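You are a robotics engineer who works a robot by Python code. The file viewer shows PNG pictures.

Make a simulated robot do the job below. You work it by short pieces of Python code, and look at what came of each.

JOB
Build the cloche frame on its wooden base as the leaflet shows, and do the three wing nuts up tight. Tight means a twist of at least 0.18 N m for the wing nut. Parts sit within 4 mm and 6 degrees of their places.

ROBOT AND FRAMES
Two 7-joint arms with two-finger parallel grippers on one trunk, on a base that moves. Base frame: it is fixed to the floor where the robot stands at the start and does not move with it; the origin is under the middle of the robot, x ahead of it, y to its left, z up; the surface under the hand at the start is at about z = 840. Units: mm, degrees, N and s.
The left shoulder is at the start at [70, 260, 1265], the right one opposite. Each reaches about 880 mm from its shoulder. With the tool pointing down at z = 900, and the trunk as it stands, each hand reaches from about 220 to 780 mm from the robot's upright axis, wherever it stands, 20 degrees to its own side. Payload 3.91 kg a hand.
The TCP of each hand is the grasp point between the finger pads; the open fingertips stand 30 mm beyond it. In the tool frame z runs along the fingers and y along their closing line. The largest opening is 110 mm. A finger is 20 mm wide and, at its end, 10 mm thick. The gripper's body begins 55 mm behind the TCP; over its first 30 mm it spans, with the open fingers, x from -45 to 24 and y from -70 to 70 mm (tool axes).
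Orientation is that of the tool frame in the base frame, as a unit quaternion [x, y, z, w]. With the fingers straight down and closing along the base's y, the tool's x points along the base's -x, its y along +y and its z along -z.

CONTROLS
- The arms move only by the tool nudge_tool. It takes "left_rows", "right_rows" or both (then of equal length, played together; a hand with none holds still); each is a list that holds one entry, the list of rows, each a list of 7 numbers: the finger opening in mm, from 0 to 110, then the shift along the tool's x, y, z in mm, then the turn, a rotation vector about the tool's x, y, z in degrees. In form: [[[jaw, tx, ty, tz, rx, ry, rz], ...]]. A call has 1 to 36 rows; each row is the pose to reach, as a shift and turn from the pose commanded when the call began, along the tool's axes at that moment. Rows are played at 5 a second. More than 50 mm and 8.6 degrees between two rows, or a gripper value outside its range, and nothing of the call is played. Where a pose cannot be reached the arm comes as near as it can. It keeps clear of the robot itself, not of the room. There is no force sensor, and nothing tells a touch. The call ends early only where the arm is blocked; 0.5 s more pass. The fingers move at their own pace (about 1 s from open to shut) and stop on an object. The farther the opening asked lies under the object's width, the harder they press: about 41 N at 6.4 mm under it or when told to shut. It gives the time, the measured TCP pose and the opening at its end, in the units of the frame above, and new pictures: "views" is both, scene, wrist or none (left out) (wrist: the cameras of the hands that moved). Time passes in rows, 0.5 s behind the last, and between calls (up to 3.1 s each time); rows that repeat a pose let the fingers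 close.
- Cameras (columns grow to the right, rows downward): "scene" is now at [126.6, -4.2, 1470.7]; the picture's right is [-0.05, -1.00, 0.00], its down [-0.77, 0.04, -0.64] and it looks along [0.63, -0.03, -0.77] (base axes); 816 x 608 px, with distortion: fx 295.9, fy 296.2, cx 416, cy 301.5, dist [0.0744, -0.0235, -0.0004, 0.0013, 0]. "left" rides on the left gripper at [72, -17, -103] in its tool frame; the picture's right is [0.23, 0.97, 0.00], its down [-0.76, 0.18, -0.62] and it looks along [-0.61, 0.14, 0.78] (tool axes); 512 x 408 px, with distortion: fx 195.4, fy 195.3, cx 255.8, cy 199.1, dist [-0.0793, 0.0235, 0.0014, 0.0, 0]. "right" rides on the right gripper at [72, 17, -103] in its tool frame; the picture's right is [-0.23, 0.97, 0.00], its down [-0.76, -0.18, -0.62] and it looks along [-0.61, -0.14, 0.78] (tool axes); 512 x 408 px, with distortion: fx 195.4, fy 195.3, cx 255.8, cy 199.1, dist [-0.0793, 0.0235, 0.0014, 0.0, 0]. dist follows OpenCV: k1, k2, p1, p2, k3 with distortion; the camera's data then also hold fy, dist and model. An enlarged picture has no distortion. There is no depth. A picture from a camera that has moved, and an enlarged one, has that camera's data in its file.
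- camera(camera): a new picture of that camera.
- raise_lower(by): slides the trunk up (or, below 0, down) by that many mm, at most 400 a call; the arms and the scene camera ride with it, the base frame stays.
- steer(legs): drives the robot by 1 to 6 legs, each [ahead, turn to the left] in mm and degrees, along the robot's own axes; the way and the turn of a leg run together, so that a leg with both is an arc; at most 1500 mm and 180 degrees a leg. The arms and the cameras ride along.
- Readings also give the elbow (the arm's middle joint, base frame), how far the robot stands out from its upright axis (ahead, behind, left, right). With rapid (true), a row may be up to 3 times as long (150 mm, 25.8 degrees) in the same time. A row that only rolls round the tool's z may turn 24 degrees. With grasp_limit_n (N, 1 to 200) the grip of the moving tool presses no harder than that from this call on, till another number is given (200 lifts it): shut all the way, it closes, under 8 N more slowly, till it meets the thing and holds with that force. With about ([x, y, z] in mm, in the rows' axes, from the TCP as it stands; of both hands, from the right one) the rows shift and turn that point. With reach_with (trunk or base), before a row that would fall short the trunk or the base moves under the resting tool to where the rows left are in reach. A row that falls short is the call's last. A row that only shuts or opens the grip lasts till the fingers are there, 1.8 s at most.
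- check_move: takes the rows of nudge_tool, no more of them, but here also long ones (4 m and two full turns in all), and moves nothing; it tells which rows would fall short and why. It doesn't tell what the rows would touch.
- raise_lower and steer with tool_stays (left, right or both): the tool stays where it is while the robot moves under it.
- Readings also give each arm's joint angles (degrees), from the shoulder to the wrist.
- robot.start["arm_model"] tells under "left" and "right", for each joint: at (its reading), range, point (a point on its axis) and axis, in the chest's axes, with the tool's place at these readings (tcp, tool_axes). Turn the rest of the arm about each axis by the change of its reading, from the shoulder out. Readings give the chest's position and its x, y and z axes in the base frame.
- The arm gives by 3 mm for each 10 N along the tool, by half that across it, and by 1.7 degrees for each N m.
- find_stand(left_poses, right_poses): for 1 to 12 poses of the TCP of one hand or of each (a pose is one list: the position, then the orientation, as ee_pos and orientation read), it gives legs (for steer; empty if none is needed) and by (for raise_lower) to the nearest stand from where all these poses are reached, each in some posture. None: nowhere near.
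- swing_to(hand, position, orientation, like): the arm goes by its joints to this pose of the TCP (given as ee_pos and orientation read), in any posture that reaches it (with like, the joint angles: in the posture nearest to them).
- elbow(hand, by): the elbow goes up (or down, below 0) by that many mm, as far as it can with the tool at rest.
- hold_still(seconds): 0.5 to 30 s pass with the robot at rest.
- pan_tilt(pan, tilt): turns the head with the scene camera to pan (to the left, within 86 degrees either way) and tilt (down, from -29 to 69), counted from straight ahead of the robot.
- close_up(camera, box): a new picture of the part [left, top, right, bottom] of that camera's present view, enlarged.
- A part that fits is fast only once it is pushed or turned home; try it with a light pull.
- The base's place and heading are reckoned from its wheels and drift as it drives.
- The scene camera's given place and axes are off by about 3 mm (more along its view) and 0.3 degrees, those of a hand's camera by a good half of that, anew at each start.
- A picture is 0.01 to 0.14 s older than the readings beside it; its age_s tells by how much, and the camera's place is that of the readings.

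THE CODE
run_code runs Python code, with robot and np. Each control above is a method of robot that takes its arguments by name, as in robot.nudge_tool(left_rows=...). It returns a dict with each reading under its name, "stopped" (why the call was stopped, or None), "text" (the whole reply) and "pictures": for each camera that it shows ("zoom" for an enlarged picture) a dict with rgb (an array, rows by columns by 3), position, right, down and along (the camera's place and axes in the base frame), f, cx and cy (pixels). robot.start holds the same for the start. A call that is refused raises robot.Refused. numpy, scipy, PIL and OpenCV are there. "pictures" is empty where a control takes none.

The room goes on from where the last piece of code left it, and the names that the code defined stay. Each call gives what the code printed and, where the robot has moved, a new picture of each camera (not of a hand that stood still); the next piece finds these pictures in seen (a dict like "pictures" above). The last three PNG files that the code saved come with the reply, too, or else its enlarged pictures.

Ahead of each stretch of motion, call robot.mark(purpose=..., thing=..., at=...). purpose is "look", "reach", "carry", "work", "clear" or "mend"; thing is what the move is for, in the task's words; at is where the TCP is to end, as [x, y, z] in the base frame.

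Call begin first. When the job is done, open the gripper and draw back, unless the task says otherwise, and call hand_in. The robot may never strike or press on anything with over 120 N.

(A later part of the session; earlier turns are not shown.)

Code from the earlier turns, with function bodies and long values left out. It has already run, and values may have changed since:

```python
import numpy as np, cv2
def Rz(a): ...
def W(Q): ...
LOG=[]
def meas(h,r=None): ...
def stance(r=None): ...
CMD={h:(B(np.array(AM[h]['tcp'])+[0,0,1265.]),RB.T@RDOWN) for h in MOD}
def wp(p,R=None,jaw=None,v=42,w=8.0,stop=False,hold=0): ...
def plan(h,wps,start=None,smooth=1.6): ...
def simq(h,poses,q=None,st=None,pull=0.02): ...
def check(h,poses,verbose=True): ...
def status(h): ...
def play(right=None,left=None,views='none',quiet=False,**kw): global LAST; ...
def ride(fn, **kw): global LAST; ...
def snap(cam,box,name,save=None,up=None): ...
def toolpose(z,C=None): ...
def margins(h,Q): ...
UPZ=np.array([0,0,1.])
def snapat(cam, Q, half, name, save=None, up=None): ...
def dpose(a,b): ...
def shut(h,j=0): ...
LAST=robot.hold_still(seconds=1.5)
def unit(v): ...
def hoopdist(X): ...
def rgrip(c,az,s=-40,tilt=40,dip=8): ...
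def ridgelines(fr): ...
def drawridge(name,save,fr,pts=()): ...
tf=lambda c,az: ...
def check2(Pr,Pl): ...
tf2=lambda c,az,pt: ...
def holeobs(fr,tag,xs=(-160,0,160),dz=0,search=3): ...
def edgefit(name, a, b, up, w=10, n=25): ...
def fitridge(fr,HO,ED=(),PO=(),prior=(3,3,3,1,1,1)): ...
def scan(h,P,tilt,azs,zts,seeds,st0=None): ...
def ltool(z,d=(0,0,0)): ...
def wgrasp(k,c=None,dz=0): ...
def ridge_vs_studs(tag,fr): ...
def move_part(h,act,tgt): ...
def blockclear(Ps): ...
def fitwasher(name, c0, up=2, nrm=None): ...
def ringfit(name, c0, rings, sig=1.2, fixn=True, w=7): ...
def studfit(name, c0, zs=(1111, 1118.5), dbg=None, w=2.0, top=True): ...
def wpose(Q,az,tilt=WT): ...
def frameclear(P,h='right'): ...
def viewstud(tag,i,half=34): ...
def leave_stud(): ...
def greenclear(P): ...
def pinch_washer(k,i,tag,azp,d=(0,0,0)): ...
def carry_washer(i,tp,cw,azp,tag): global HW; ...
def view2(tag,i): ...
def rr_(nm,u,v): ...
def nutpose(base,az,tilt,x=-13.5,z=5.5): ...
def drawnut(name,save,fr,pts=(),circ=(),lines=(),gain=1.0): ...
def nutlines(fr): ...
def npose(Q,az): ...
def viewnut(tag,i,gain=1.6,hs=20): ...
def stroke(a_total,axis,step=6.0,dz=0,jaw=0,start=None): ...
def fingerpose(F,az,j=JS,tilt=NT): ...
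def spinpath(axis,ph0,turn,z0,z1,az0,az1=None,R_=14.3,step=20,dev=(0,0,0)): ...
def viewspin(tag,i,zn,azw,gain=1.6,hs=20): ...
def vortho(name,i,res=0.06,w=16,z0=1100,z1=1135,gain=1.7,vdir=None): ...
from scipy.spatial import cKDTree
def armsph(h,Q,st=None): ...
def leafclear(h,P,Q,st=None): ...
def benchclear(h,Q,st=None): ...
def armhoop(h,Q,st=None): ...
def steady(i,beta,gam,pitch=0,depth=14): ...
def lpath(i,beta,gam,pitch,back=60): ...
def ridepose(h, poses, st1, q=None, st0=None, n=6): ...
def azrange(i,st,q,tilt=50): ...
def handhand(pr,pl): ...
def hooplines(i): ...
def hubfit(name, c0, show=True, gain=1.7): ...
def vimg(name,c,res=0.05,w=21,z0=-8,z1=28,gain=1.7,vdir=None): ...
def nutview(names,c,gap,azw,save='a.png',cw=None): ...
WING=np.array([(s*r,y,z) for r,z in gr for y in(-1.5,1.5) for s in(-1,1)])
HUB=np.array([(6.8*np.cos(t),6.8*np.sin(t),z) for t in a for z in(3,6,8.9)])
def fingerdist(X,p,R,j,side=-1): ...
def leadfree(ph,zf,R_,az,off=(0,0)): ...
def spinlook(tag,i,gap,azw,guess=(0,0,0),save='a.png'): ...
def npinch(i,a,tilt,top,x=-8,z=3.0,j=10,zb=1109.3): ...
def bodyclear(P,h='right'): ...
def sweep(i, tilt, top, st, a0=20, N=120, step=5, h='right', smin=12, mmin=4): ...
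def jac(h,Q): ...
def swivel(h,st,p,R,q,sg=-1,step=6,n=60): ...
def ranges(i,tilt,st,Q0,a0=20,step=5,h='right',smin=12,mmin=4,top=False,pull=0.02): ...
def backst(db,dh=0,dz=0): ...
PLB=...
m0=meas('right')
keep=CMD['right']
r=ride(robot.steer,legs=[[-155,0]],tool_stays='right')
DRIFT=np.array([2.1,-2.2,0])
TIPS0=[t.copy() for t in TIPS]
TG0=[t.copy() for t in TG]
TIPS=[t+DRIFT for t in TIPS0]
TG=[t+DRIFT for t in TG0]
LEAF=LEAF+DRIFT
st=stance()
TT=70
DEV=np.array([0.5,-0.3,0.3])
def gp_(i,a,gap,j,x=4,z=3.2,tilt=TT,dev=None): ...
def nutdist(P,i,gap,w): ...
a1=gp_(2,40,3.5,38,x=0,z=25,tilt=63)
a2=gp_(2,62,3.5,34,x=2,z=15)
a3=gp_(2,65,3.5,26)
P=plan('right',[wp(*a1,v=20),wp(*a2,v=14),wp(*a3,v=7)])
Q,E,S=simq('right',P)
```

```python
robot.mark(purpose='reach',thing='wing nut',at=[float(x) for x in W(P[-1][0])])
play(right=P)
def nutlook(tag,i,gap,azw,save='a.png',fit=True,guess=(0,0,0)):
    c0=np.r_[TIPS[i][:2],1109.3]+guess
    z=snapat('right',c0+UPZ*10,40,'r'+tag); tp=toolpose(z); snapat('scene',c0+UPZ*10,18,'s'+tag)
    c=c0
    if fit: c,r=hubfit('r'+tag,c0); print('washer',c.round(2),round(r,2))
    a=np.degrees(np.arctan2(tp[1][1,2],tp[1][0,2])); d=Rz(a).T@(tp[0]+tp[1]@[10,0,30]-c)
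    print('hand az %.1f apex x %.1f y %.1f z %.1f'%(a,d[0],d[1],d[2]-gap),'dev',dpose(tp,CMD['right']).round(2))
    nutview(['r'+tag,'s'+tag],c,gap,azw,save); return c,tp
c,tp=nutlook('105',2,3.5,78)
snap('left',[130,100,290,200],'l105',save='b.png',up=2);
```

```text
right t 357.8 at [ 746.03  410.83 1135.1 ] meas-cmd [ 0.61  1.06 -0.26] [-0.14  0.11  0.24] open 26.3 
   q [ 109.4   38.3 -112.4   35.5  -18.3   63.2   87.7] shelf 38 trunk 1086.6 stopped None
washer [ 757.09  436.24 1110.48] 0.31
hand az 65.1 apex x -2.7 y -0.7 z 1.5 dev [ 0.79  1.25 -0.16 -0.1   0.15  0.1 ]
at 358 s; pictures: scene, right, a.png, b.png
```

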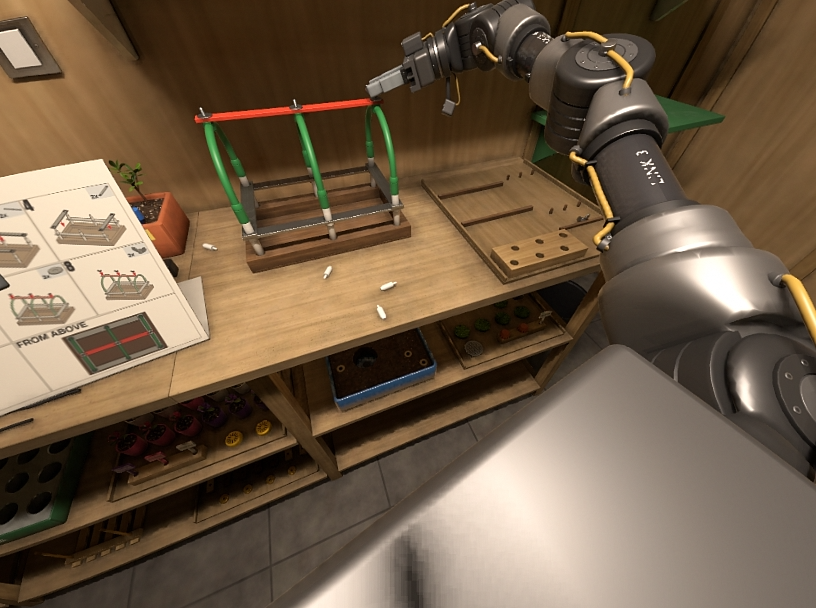

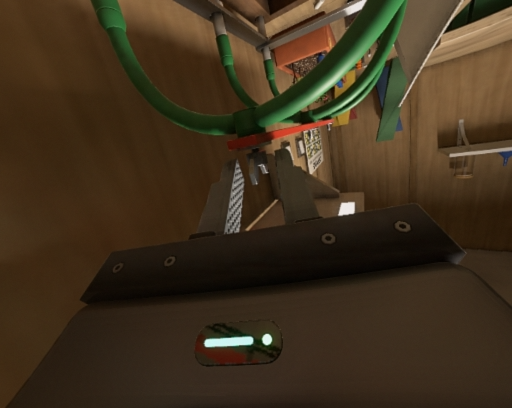

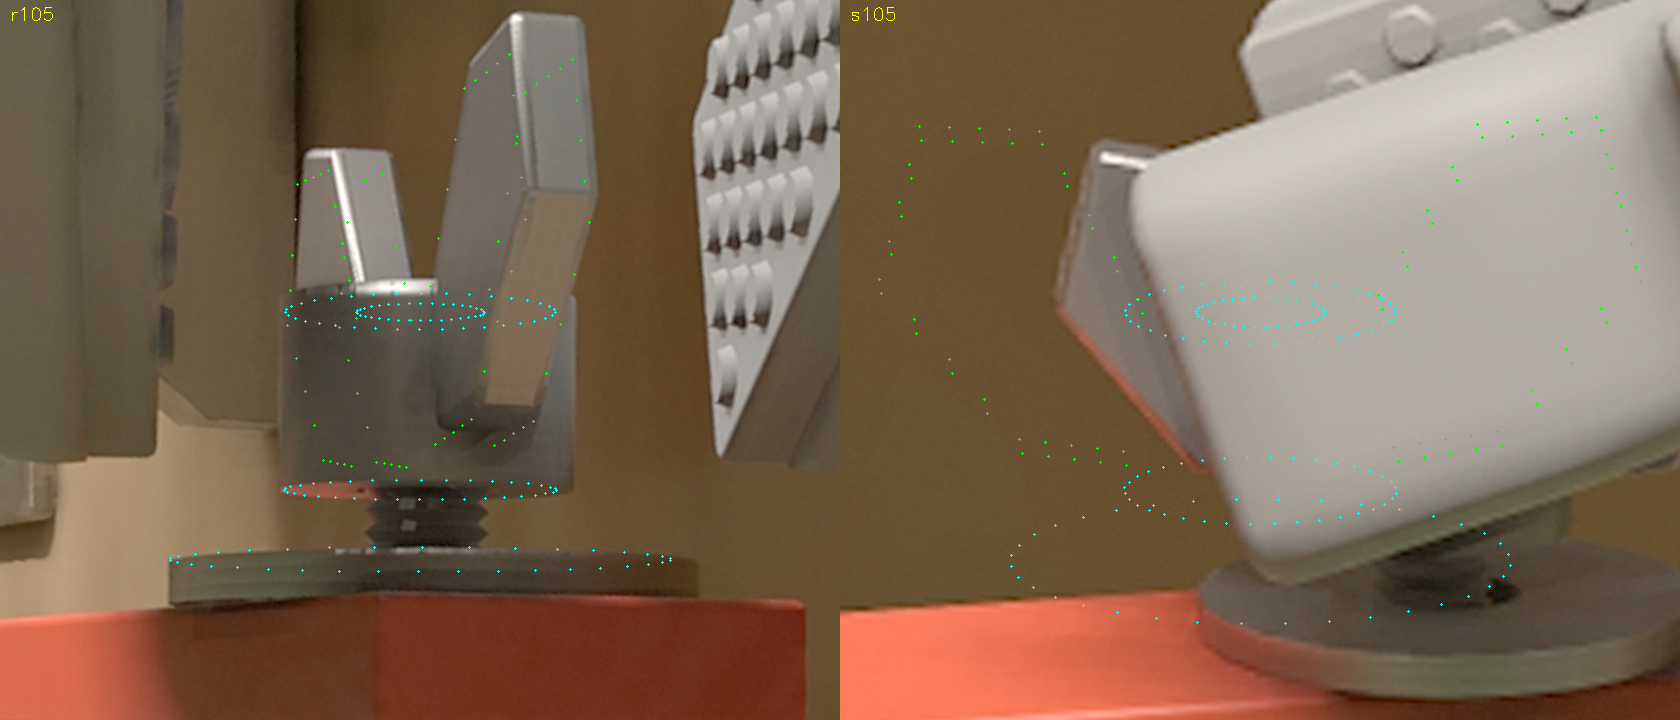

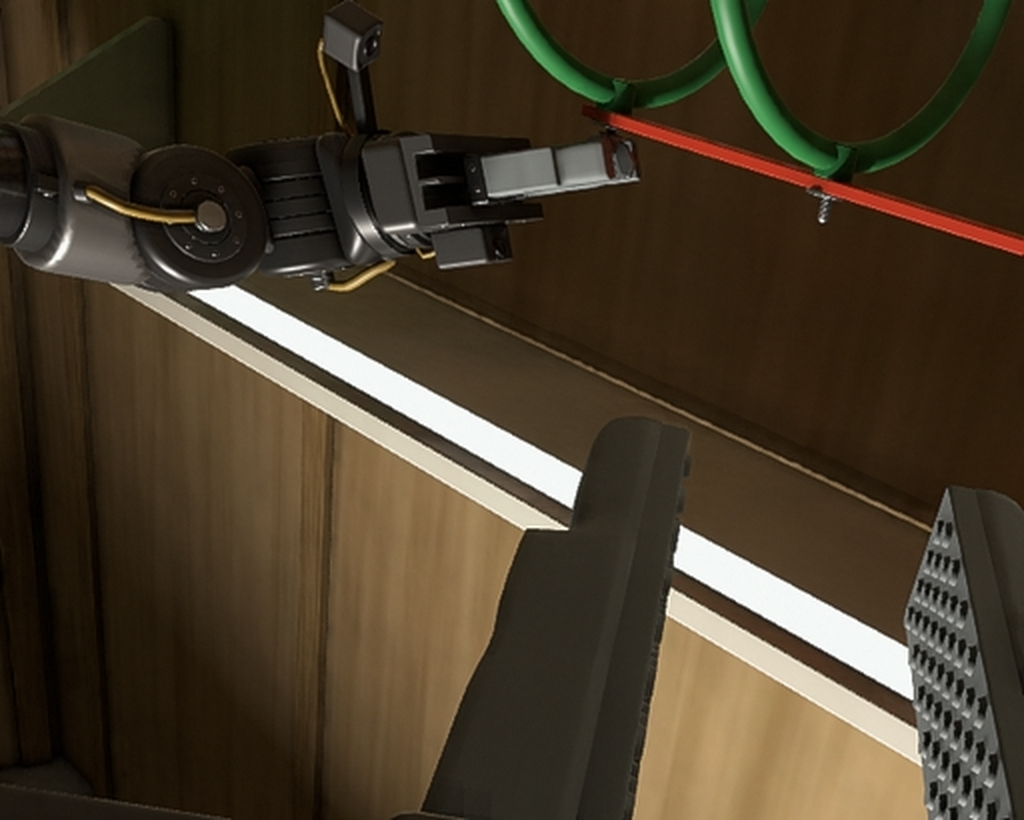

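```python
def arc(a0,a1,mx=8.45):
    D=abs(a1-a0); n=int(np.ceil((D-0.02)/mx+1.15)); w=np.ones(n); 
    if n>=4: w[0]=0.55; w[-1]=0.33
    while (w/w.sum()*D).max()>mx: w=np.r_[w[:1],1,w[1:]]
    return a0+np.sign(a1-a0)*np.cumsum(w/w.sum()*D)
def turn(i,a0,a1,gap,j=0,**kw):
    A=arc(a0,a1); return [gp_(i,a,gap-(a0-a)/360,j,**kw) for a in A]
def back(i,a0,a1,gap,jend=46,**kw):
    A=arc(a0,a1); J=[46]*len(A)
    if jend<40: J[-4:]=[40,34,29,jend]
    return [gp_(i,a,gap,j,**kw) for a,j in zip(A,J)]
def grip(P,j): return [(P[-1][0],P[-1][1],j)]
DEV=np.array([0.6,0.3,-0.6]); GAP=3.15
S1=turn(2,65,-27,GAP+0.1); P=shut('right',0)+S1+grip(S1,46)+back(2,-27,66,GAP-0.25)
Q,E,S=simq('right',P); print(len(P),E.max(),S.min(),margins('right',Q).round(),np.diff(arc(65,-27)).round(1)); print(Q[len(S1)].round())
check('right',P)
```

```text
28 1.209417376713755e-09 38.15338519289858 [55. 47. 35. 26.  4. 48. 13.] [-7.7 -7.7 -7.7 -7.7 -7.7 -7.7 -7.7 -7.7 -7.7 -7.7 -7.7 -2.6]
[112.  24. -97.  66. -80. -50. 159.]
right 28 rows | every row is in reach | sim err 0.0 shelf min 38 at 27 q [ 108.   35. -108.   28.  -30.   67.   77.]
at 358 s; pictures: scene
```

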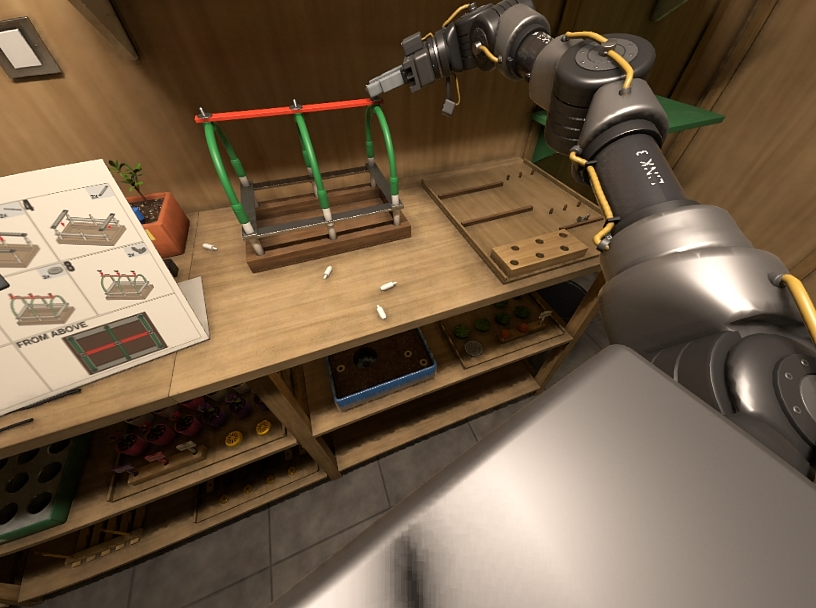

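```python
DEV=np.array([0.5,-0.3,0.3])
S1=turn(2,65,-27,3.5); P=shut('right',0)+S1
robot.mark(purpose='work',thing='wing nut',at=[float(x) for x in W(S1[-1][0])])
play(right=P,grasp_limit_n=14)
c,tp=nutlook('106',2,2.9,-14,fit=False,save='b.png')
DEV=np.array([0.6,0.0,0.0])
play(right=shut('right',46)+back(2,-27,65,3.1))
c,tp=nutlook('107',2,2.9,-14,fit=False)
```

```text
right t 362.2 at [ 736.05  438.5  1135.5 ] meas-cmd [0.35 0.47 0.4 ] [ 0.35  0.15 -0.06] open 12.6 
   q [ 117.1   22.2 -107.9   66.9  -76.9  -42.5  163.8] shelf 79 trunk 1083.6 stopped None
hand az -26.8 apex x 3.4 y -0.3 z 3.8 dev [-0.2  -0.42  0.62  0.35  0.07  0.08]
right t 365.9 at [ 745.45  409.85 1135.5 ] meas-cmd [0.13 0.38 0.24] [-0.   -0.02 -0.19] open 45.7 
   q [ 109.4   38.7 -111.3   36.1  -19.9   62.5   86.3] shelf 37 trunk 1087.8 stopped None
hand az 64.9 apex x 4.2 y 0.5 z 4.5 dev [ 0.17  0.38  1.02  0.07 -0.02 -0.13]
at 366 s; pictures: scene, right, b.png, a.png
```

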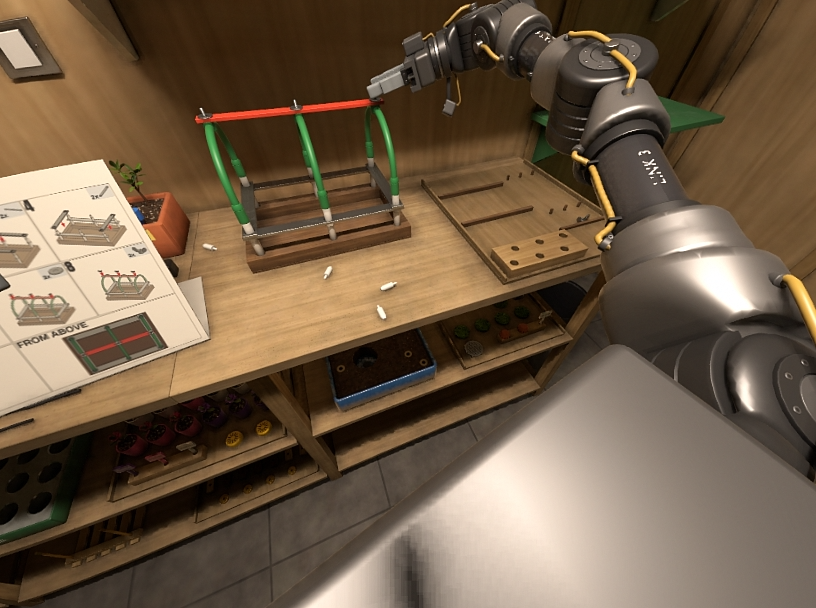

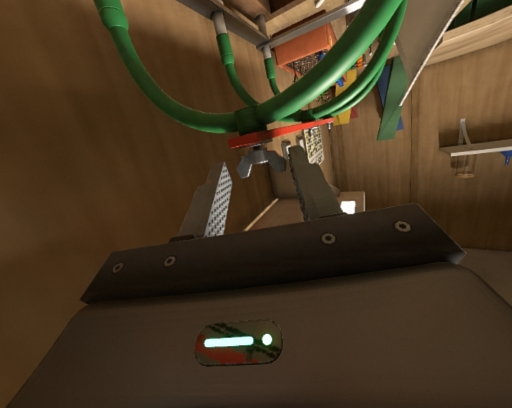

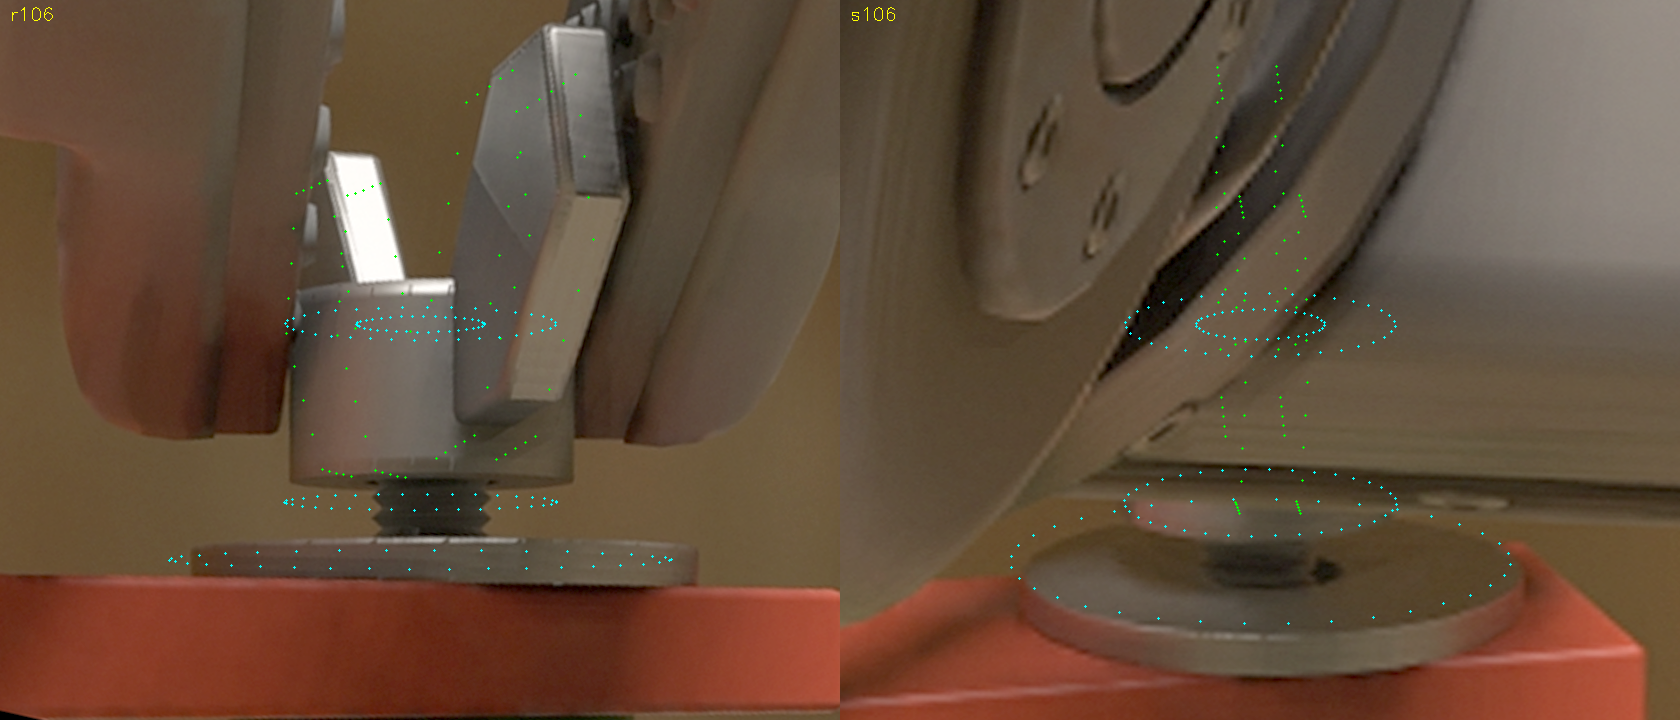

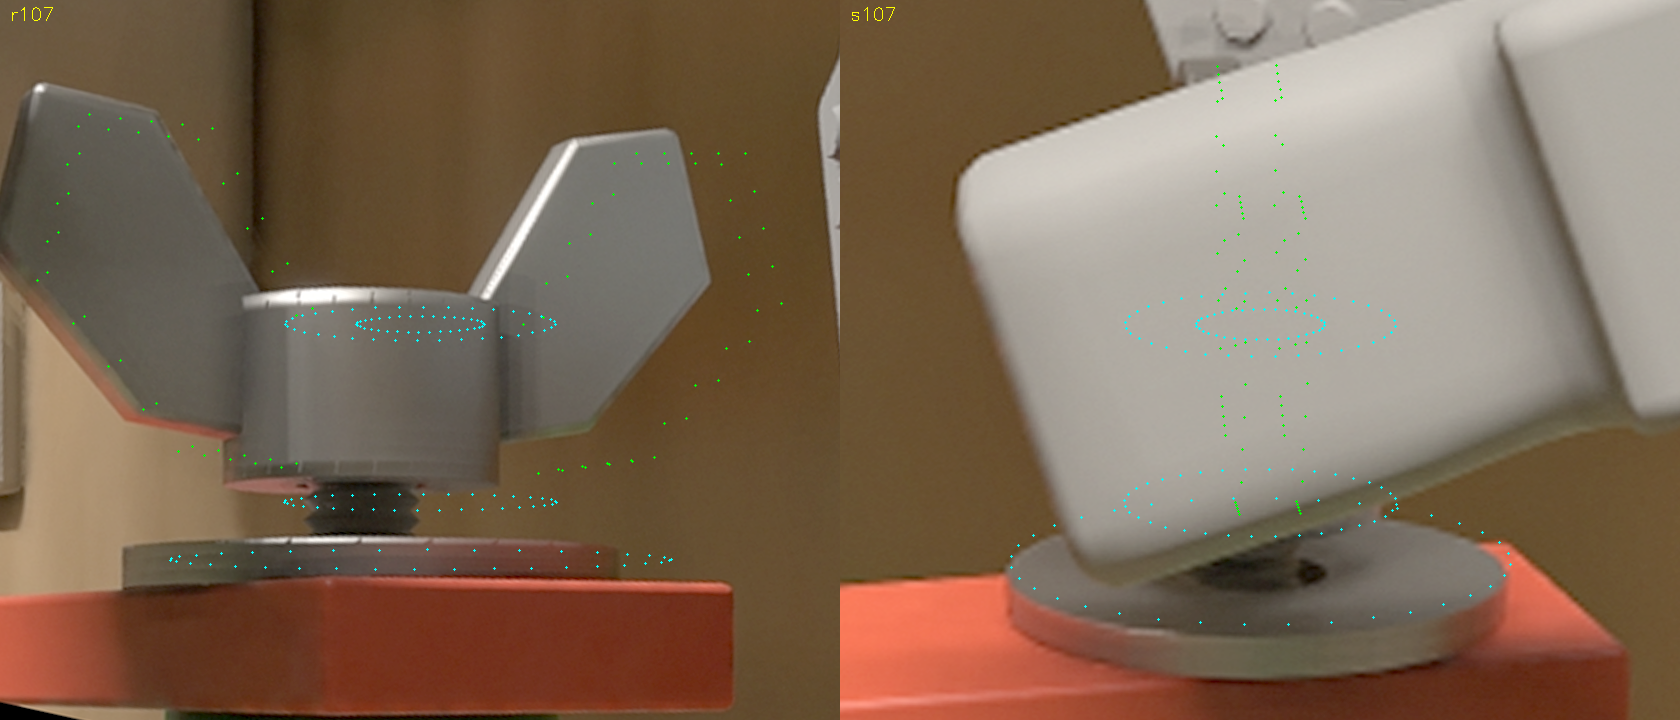

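```python
TIPS[2][:2]=[752.4,428.3]; DRIFT=np.array([-0.2,-2.2,0]); TG=[t+DRIFT for t in TG0]; TIPS[0]=TIPS0[0]+DRIFT; TIPS[1]=TIPS0[1]+DRIFT
DEV=np.array([0.3,0.3,0.3])
P0=[gp_(2,65,3.1,46)]; S1=turn(2,65,-27,3.1)
robot.mark(purpose='work',thing='wing nut',at=[float(x) for x in W(S1[-1][0])])
play(right=P0+grip(P0,0)+S1+grip(S1,46)+back(2,-27,65,2.85,jend=24))
c,tp=nutlook('108',2,2.75,76,fit=False)
```

```text
right t 373.3 at [ 744.48  409.04 1135.2 ] meas-cmd [ 1.15 -0.13  0.49] [ 0.24 -0.01 -0.06] open 36.9 
   q [ 109.5   39.2 -111.2   36.8  -19.8   62.3   86.4] shelf 41 trunk 1085.3 stopped None
hand az 65.0 apex x 4.1 y -0.1 z 4.2 dev [ 0.36  0.27  1.09  0.28 -0.05 -0.07]
at 373 s; pictures: scene, right, a.png
```

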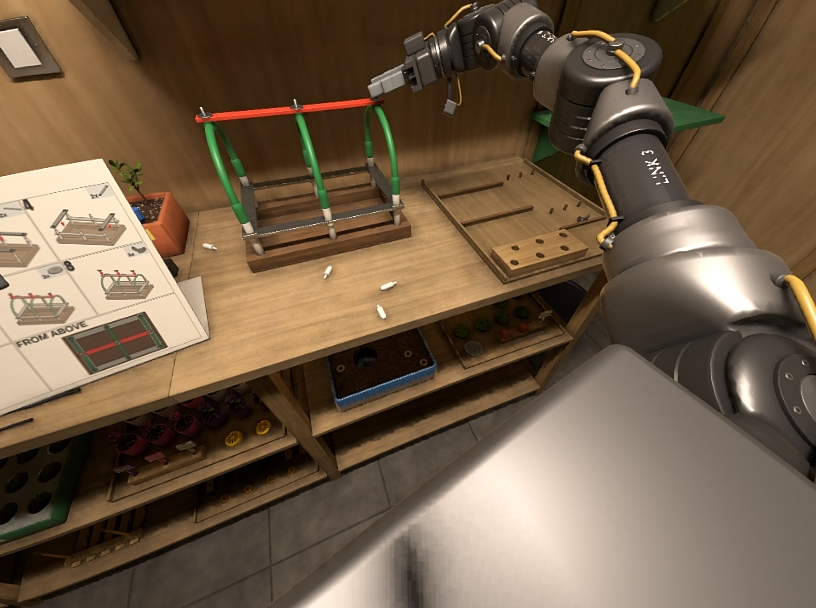

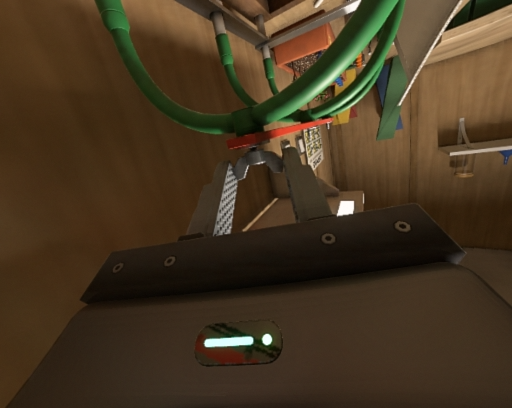

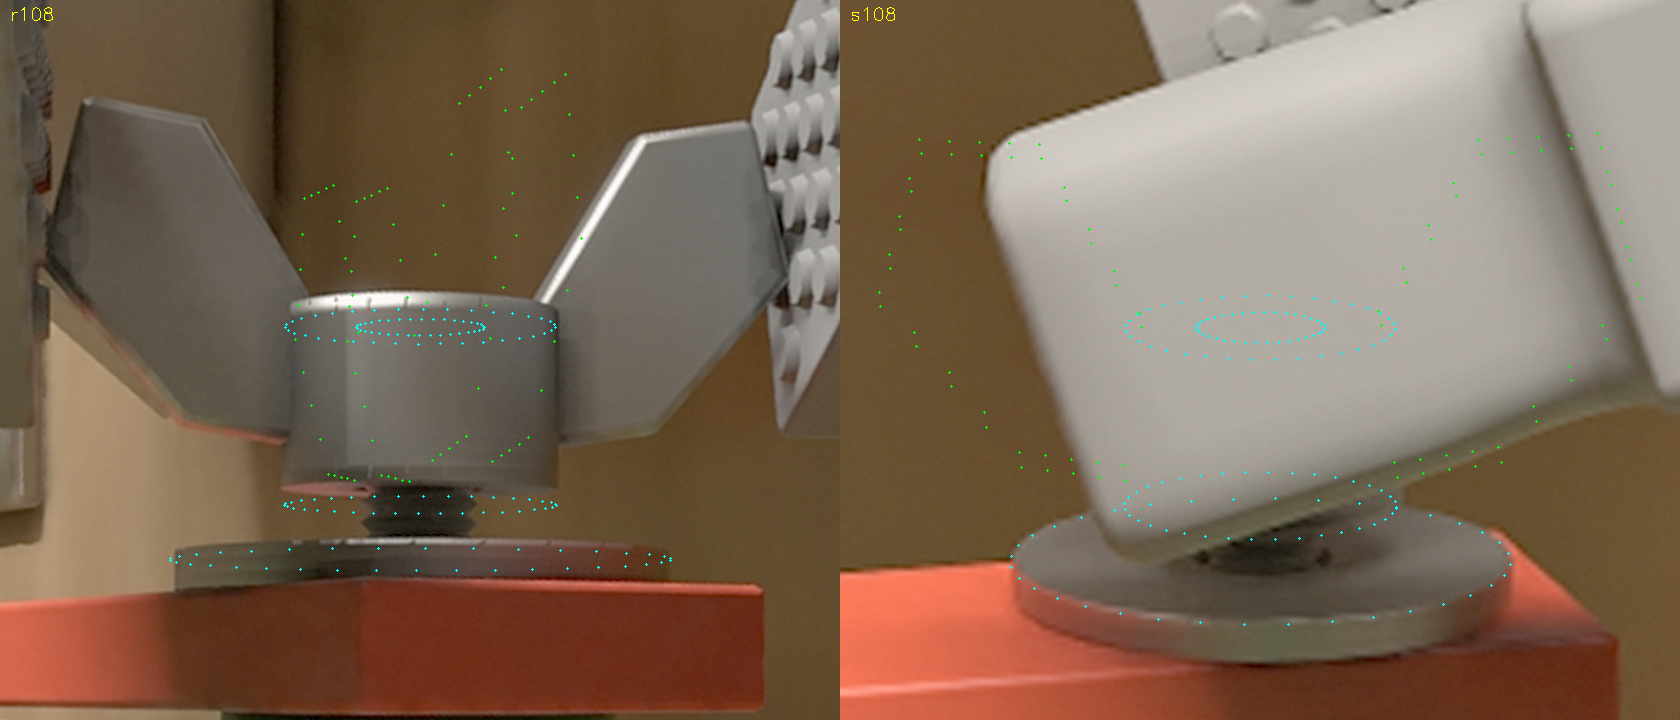

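```python
S1=turn(2,65,-27,2.85)
robot.mark(purpose='work',thing='wing nut',at=[float(x) for x in W(S1[-1][0])])
play(right=S1)
c,tp=nutlook('109',2,2.6,66,fit=False)
```

```text
right t 376.4 at [ 735.23  438.93 1135.2 ] meas-cmd [1.64 1.5  0.75] [0.16 0.22 0.23] open 36.9 
   q [ 116.2   22.4 -106.2   67.   -77.9  -43.6  163.5] shelf 81 trunk 1085.6 stopped None
hand az -26.8 apex x 3.9 y 0.7 z 3.2 dev [0.58 0.86 0.41 0.18 0.27 0.15]
at 376 s; pictures: scene, right, a.png
```

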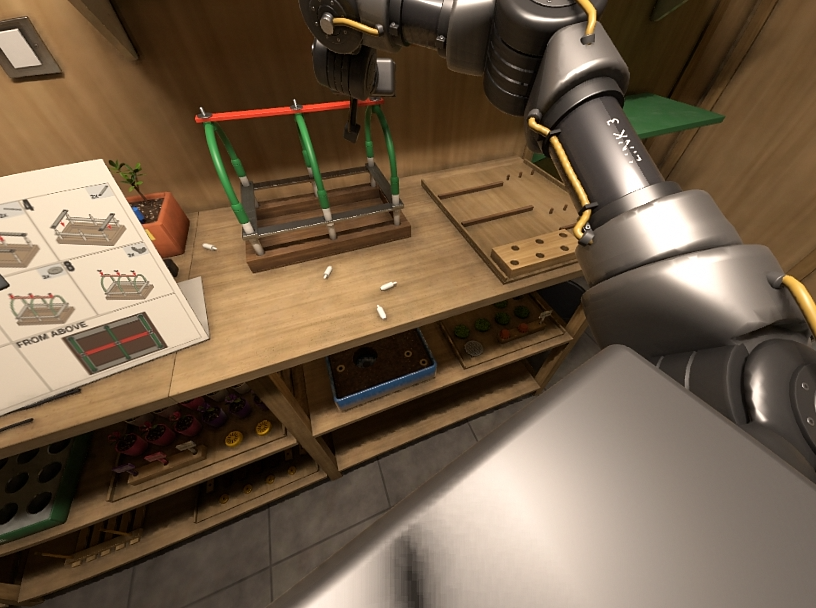

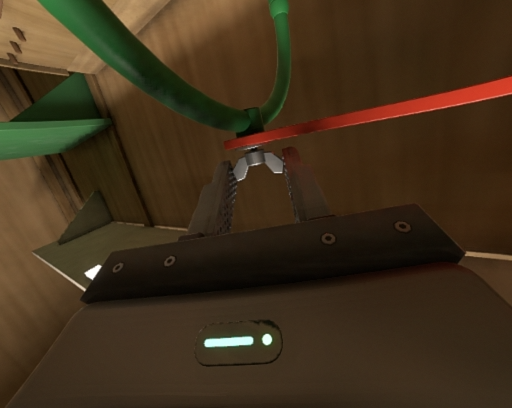

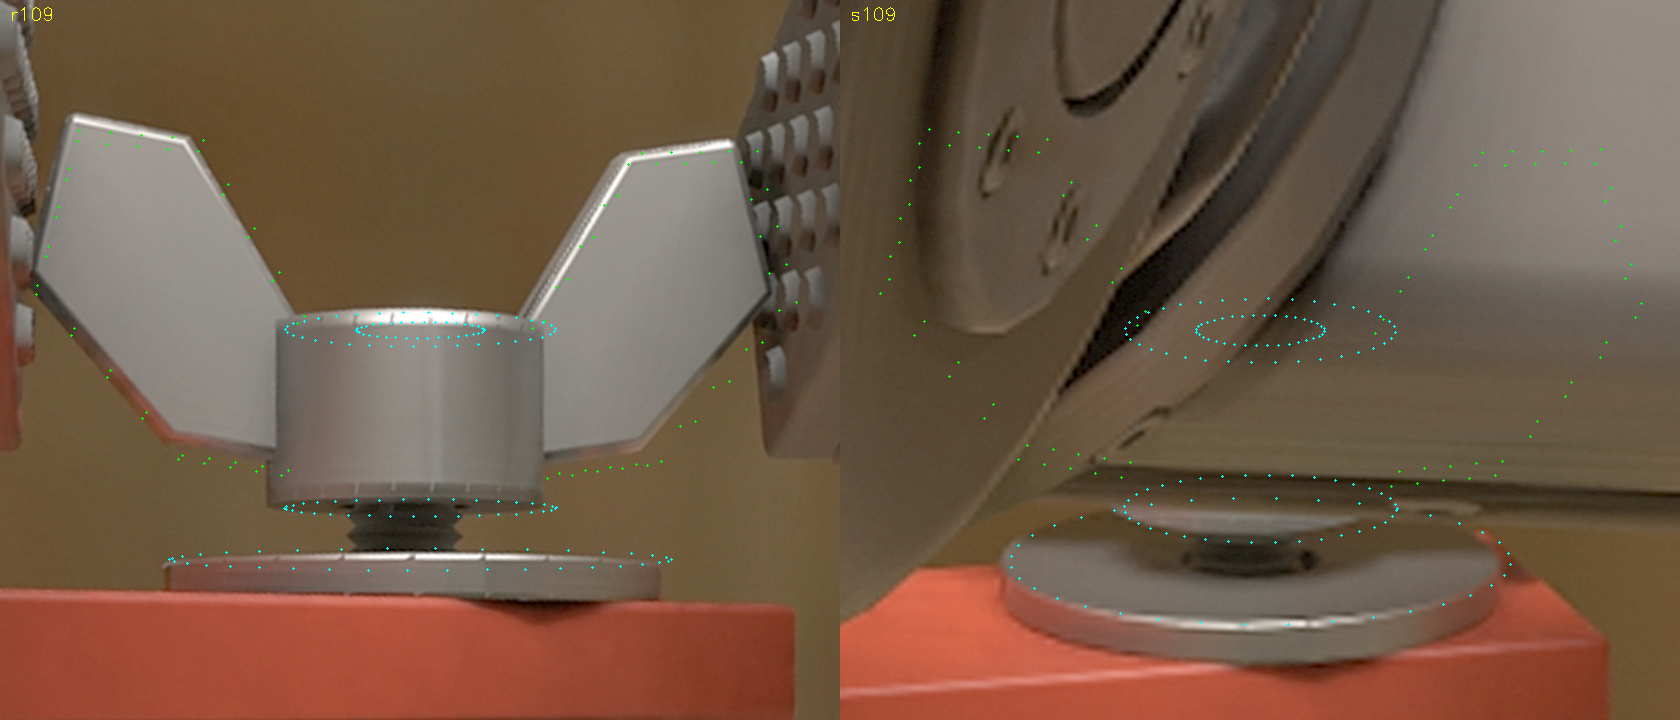

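```python
XG=8; A_HI,A_LO=65,-25
def handaz(): R=CMD['right'][1]; return np.degrees(np.arctan2(R[1,2],R[0,2]))
def cycle(i,gap,mode,a1=None,a0=None,**kw):
    a0=A_HI if a0 is None else a0; a1=A_LO if a1 is None else a1; g=max(gap,0.4)
    Bk=back(i,handaz(),a0,g,jend=24 if mode=='hub' else 46,x=XG); S1=turn(i,a0,a1,g,x=XG)
    P=shut('right',46)+Bk+grip(Bk,0)+S1; Q,E,S=simq('right',P); assert E.max()<1.5 and S.min()>25,(E.max(),S.min())
    play(right=P,quiet=True,**kw); o=LAST['right_opening']
    print(mode,'t',LAST['t'],'open',o,'dev',dpose(meas('right'),CMD['right']).round(1),'q',np.round(LAST['right_joint angles']),'trunk',stance()[3]); return o
def run(i,gap,modes):
    for m in modes:
        robot.mark(purpose='work',thing='wing nut',at=[float(x) for x in W(gp_(i,A_LO,gap,0,x=XG)[0])])
        o=cycle(i,gap,m); gap-=(A_HI-A_LO)/360
        if not(11<o<15 if m=='hub' else 35<o<39.5): print('unexpected opening'); break
    return gap
GAP=run(2,2.7,['hub','tips','hub','tips'])
c,tp=nutlook('110',2,GAP,68,fit=False)
```

```text
hub t 384.2 open 12.7 dev [ 0.9  0.5 -0.3  0.4  0.2 -0. ] q [ 116.   24. -104.   68.  -76.  -45.  160.] trunk 1085.1
tips t 391.8 open 12.9 dev [ 0.7  0.  -0.5  0.2  0.  -0.1] q [ 114.   25. -102.   68.  -76.  -46.  159.] trunk 1087.4
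unexpected opening
hand az -25.0 apex x 7.5 y 0.3 z 3.5 dev [-0.06  0.72  0.66  0.17  0.01 -0.03]
at 392 s; pictures: scene, right, a.png
```

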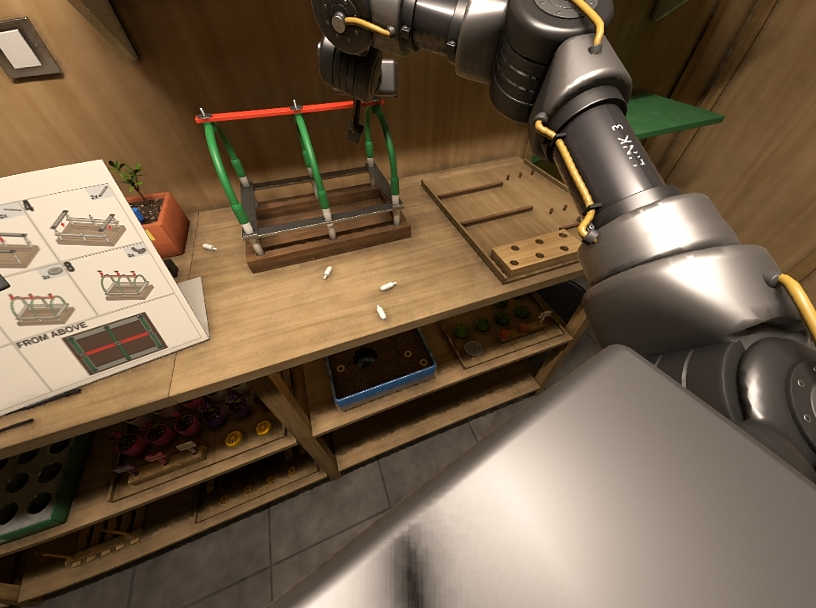

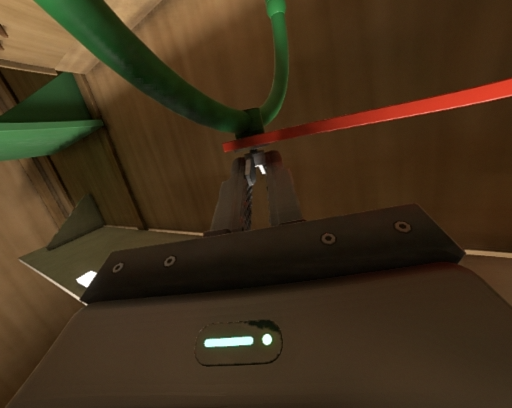

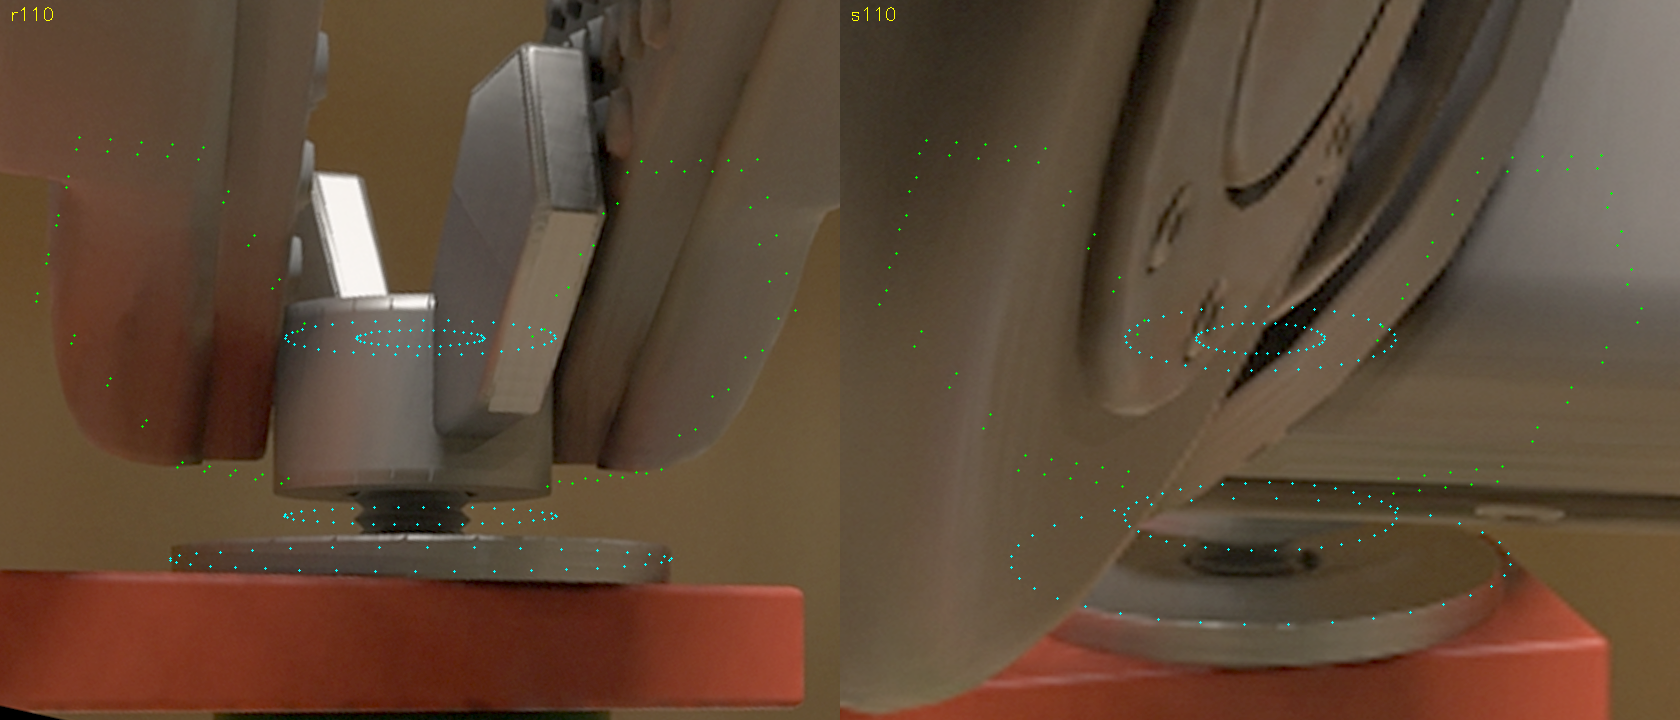

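```python
GAP=2.45
S1=[gp_(2,a,2.45,0,x=XG) for a in(-28,-30.5)]
Bk=back(2,-30.5,68,2.45,x=XG); S2=turn(2,68,-28,2.45,x=XG)
P=S1+[S1[-1]]+grip(S1,46)+Bk+grip(Bk,0)+S2; Q,E,S=simq('right',P); print(len(P),E.max(),S.min(),margins('right',Q).round()); check('right',P)
```

```text
31 7.012513591009999e-09 38.89617355516438 [56. 44. 36. 23.  1. 44.  9.]
right 31 rows | every row is in reach | sim err 0.0 shelf min 39 at 17 q [107.  24. -85.  63. -83. -59. 154.]
at 392 s; pictures: scene
```

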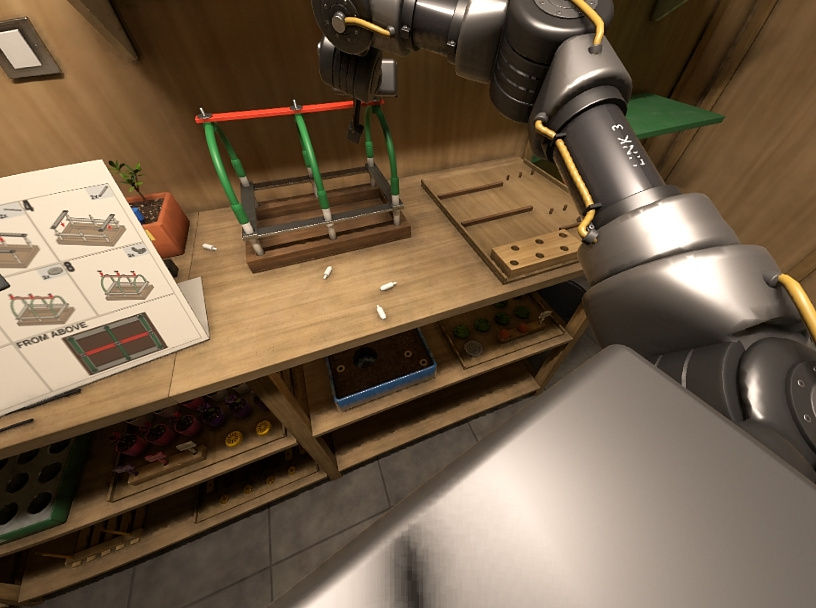

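```python
robot.mark(purpose='work',thing='wing nut',at=[float(x) for x in W(S2[-1][0])])
play(right=S1+[S1[-1]]+grip(S1,46)+Bk+grip(Bk,0),grasp_limit_n=200)
c,tp=nutlook('111',2,GAP,165,fit=False,save='b.png')
if LAST['right_opening']>34:
    play(right=S2); GAP-=0.27
    c,tp=nutlook('112',2,GAP,69,fit=False)
```

```text
right t 396.8 at [ 746.44  413.36 1133.2 ] meas-cmd [ 0.62  0.91 -1.11] [ 0.2  -0.09 -0.06] open 35.8 
   q [ 107.8   34.8 -111.7   27.4  -21.1   70.1   83.5] shelf 38 trunk 1087.7 stopped None
hand az 68.0 apex x 8.4 y 0.3 z 3.4 dev [ 0.21  0.76  0.43  0.12 -0.02 -0.02]
right t 399.9 at [ 738.82  436.36 1134.7 ] meas-cmd [1.53 0.49 0.66] [ 0.18 -0.01 -0.12] open 35.8 
   q [113.3  22.7 -99.9  64.4 -79.4 -48.3 160.4] shelf 78 trunk 1085.8 stopped None
hand az -27.9 apex x 8.6 y -0.1 z 4.0 dev [ 0.8  -0.1   1.14  0.24 -0.03 -0.03]
at 400 s; pictures: scene, right, b.png, a.png
```

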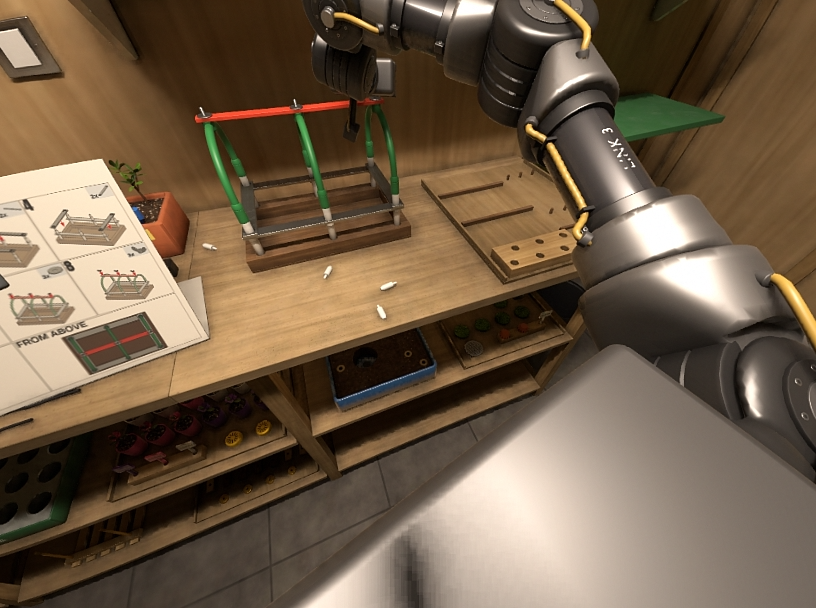

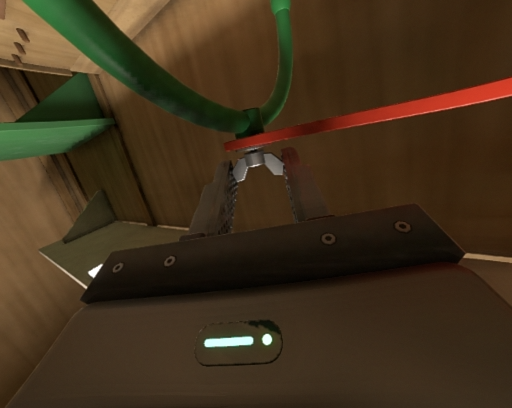

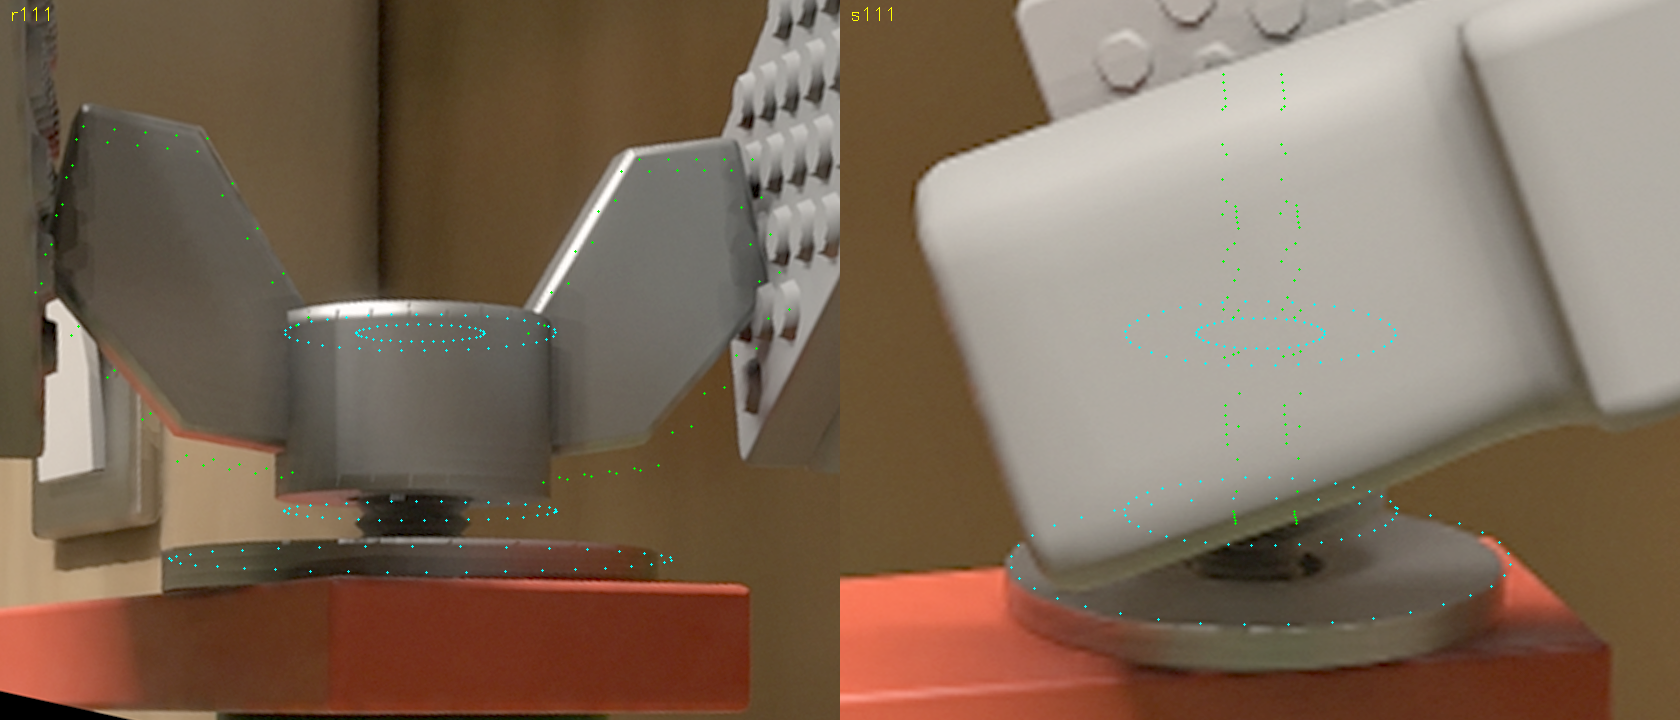

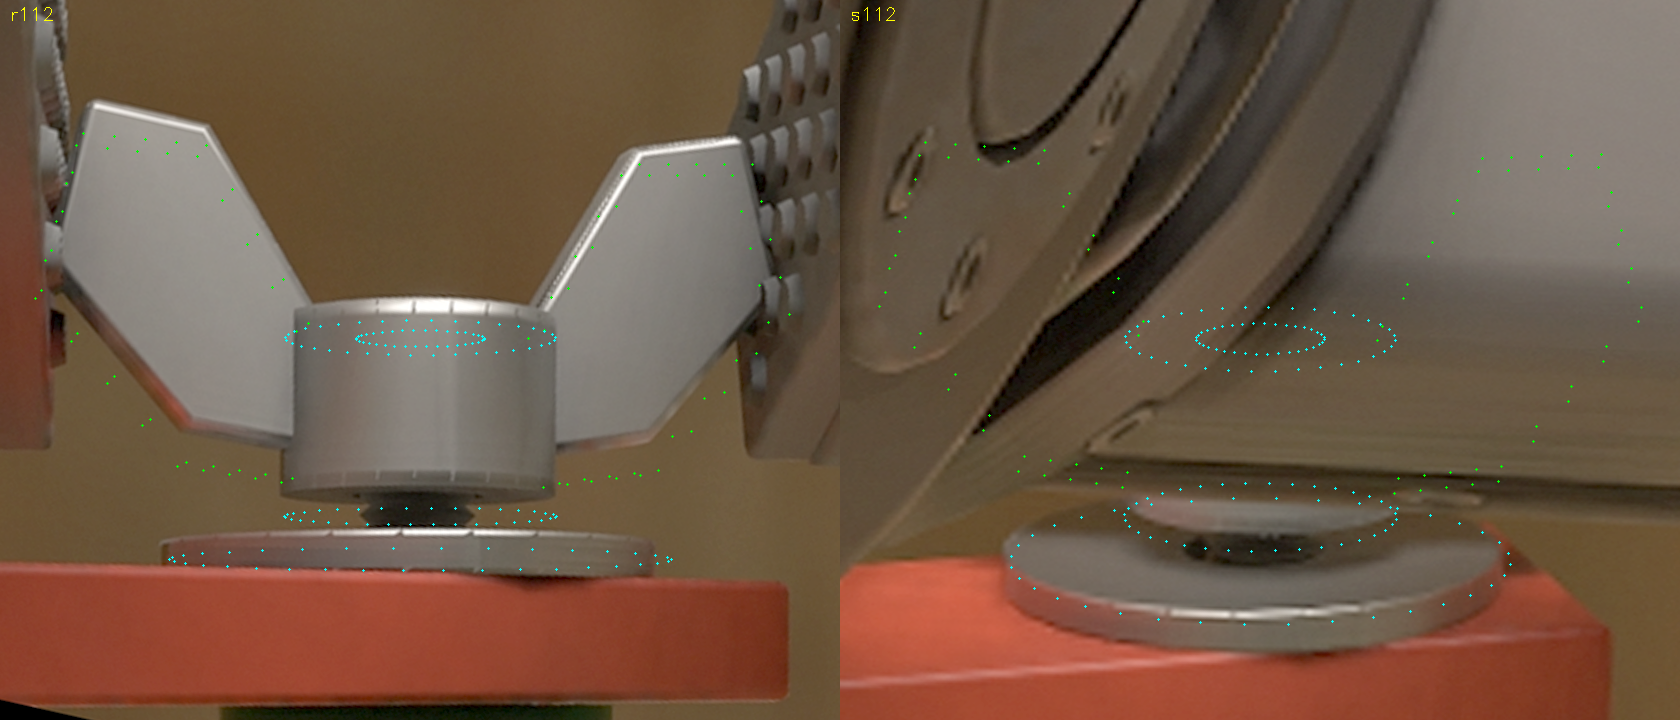

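```python
A_HI=68
def run(i,gap,seq):
    for m,a1 in seq:
        robot.mark(purpose='work',thing='wing nut',at=[float(x) for x in W(gp_(i,a1,gap,0,x=XG)[0])])
        o=cycle(i,gap,m,a1=a1); gap-=(A_HI-a1)/360
        if not(10<o<15 if m=='hub' else 34<o<39.5): print('unexpected opening'); break
        if m=='hub': nutlook('h%d'%len(LOG),i,gap,a1+5,fit=False,save='b.png')
    return gap
GAP=run(2,2.2,[('hub',-28),('tips',-21),('hub',-28),('tips',-21)])
c,tp=nutlook('113',2,GAP,68,fit=False); print(GAP)
```

```text
hub t 407.5 open 12.7 dev [ 0.4  1.4  0.7  0.3 -0.1  0.1] q [112.  23. -98.  64. -80. -50. 160.] trunk 1083.7
hand az -27.9 apex x 7.4 y 1.1 z 3.3 dev [ 0.27  1.49  0.44  0.22 -0.14  0.03]
tips t 414.4 open 36.3 dev [ 1.6  0.2 -0.2  0.1 -0.1  0.2] q [110.  29. -91.  72. -75. -52. 150.] trunk 1087.2
hub t 421.3 open 12.7 dev [ 1.   0.6  0.9  0.4 -0.   0. ] q [107.  24. -85.  63. -83. -58. 154.] trunk 1087.2
hand az -27.8 apex x 8.3 y -0.0 z 3.4 dev [ 0.51  0.01  0.59  0.43 -0.02  0.08]
tips t 428.3 open 35.7 dev [0.3 1.  1.7 0.4 0.1 0. ] q [102.  30. -73.  71. -78. -62. 142.] trunk 1087.6
hand az -20.8 apex x 7.3 y -0.3 z 4.3 dev [-0.46  0.18  1.51  0.41  0.07  0.02]
1.1722222222222225
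at 428 s; pictures: scene, right, b.png, a.png
```

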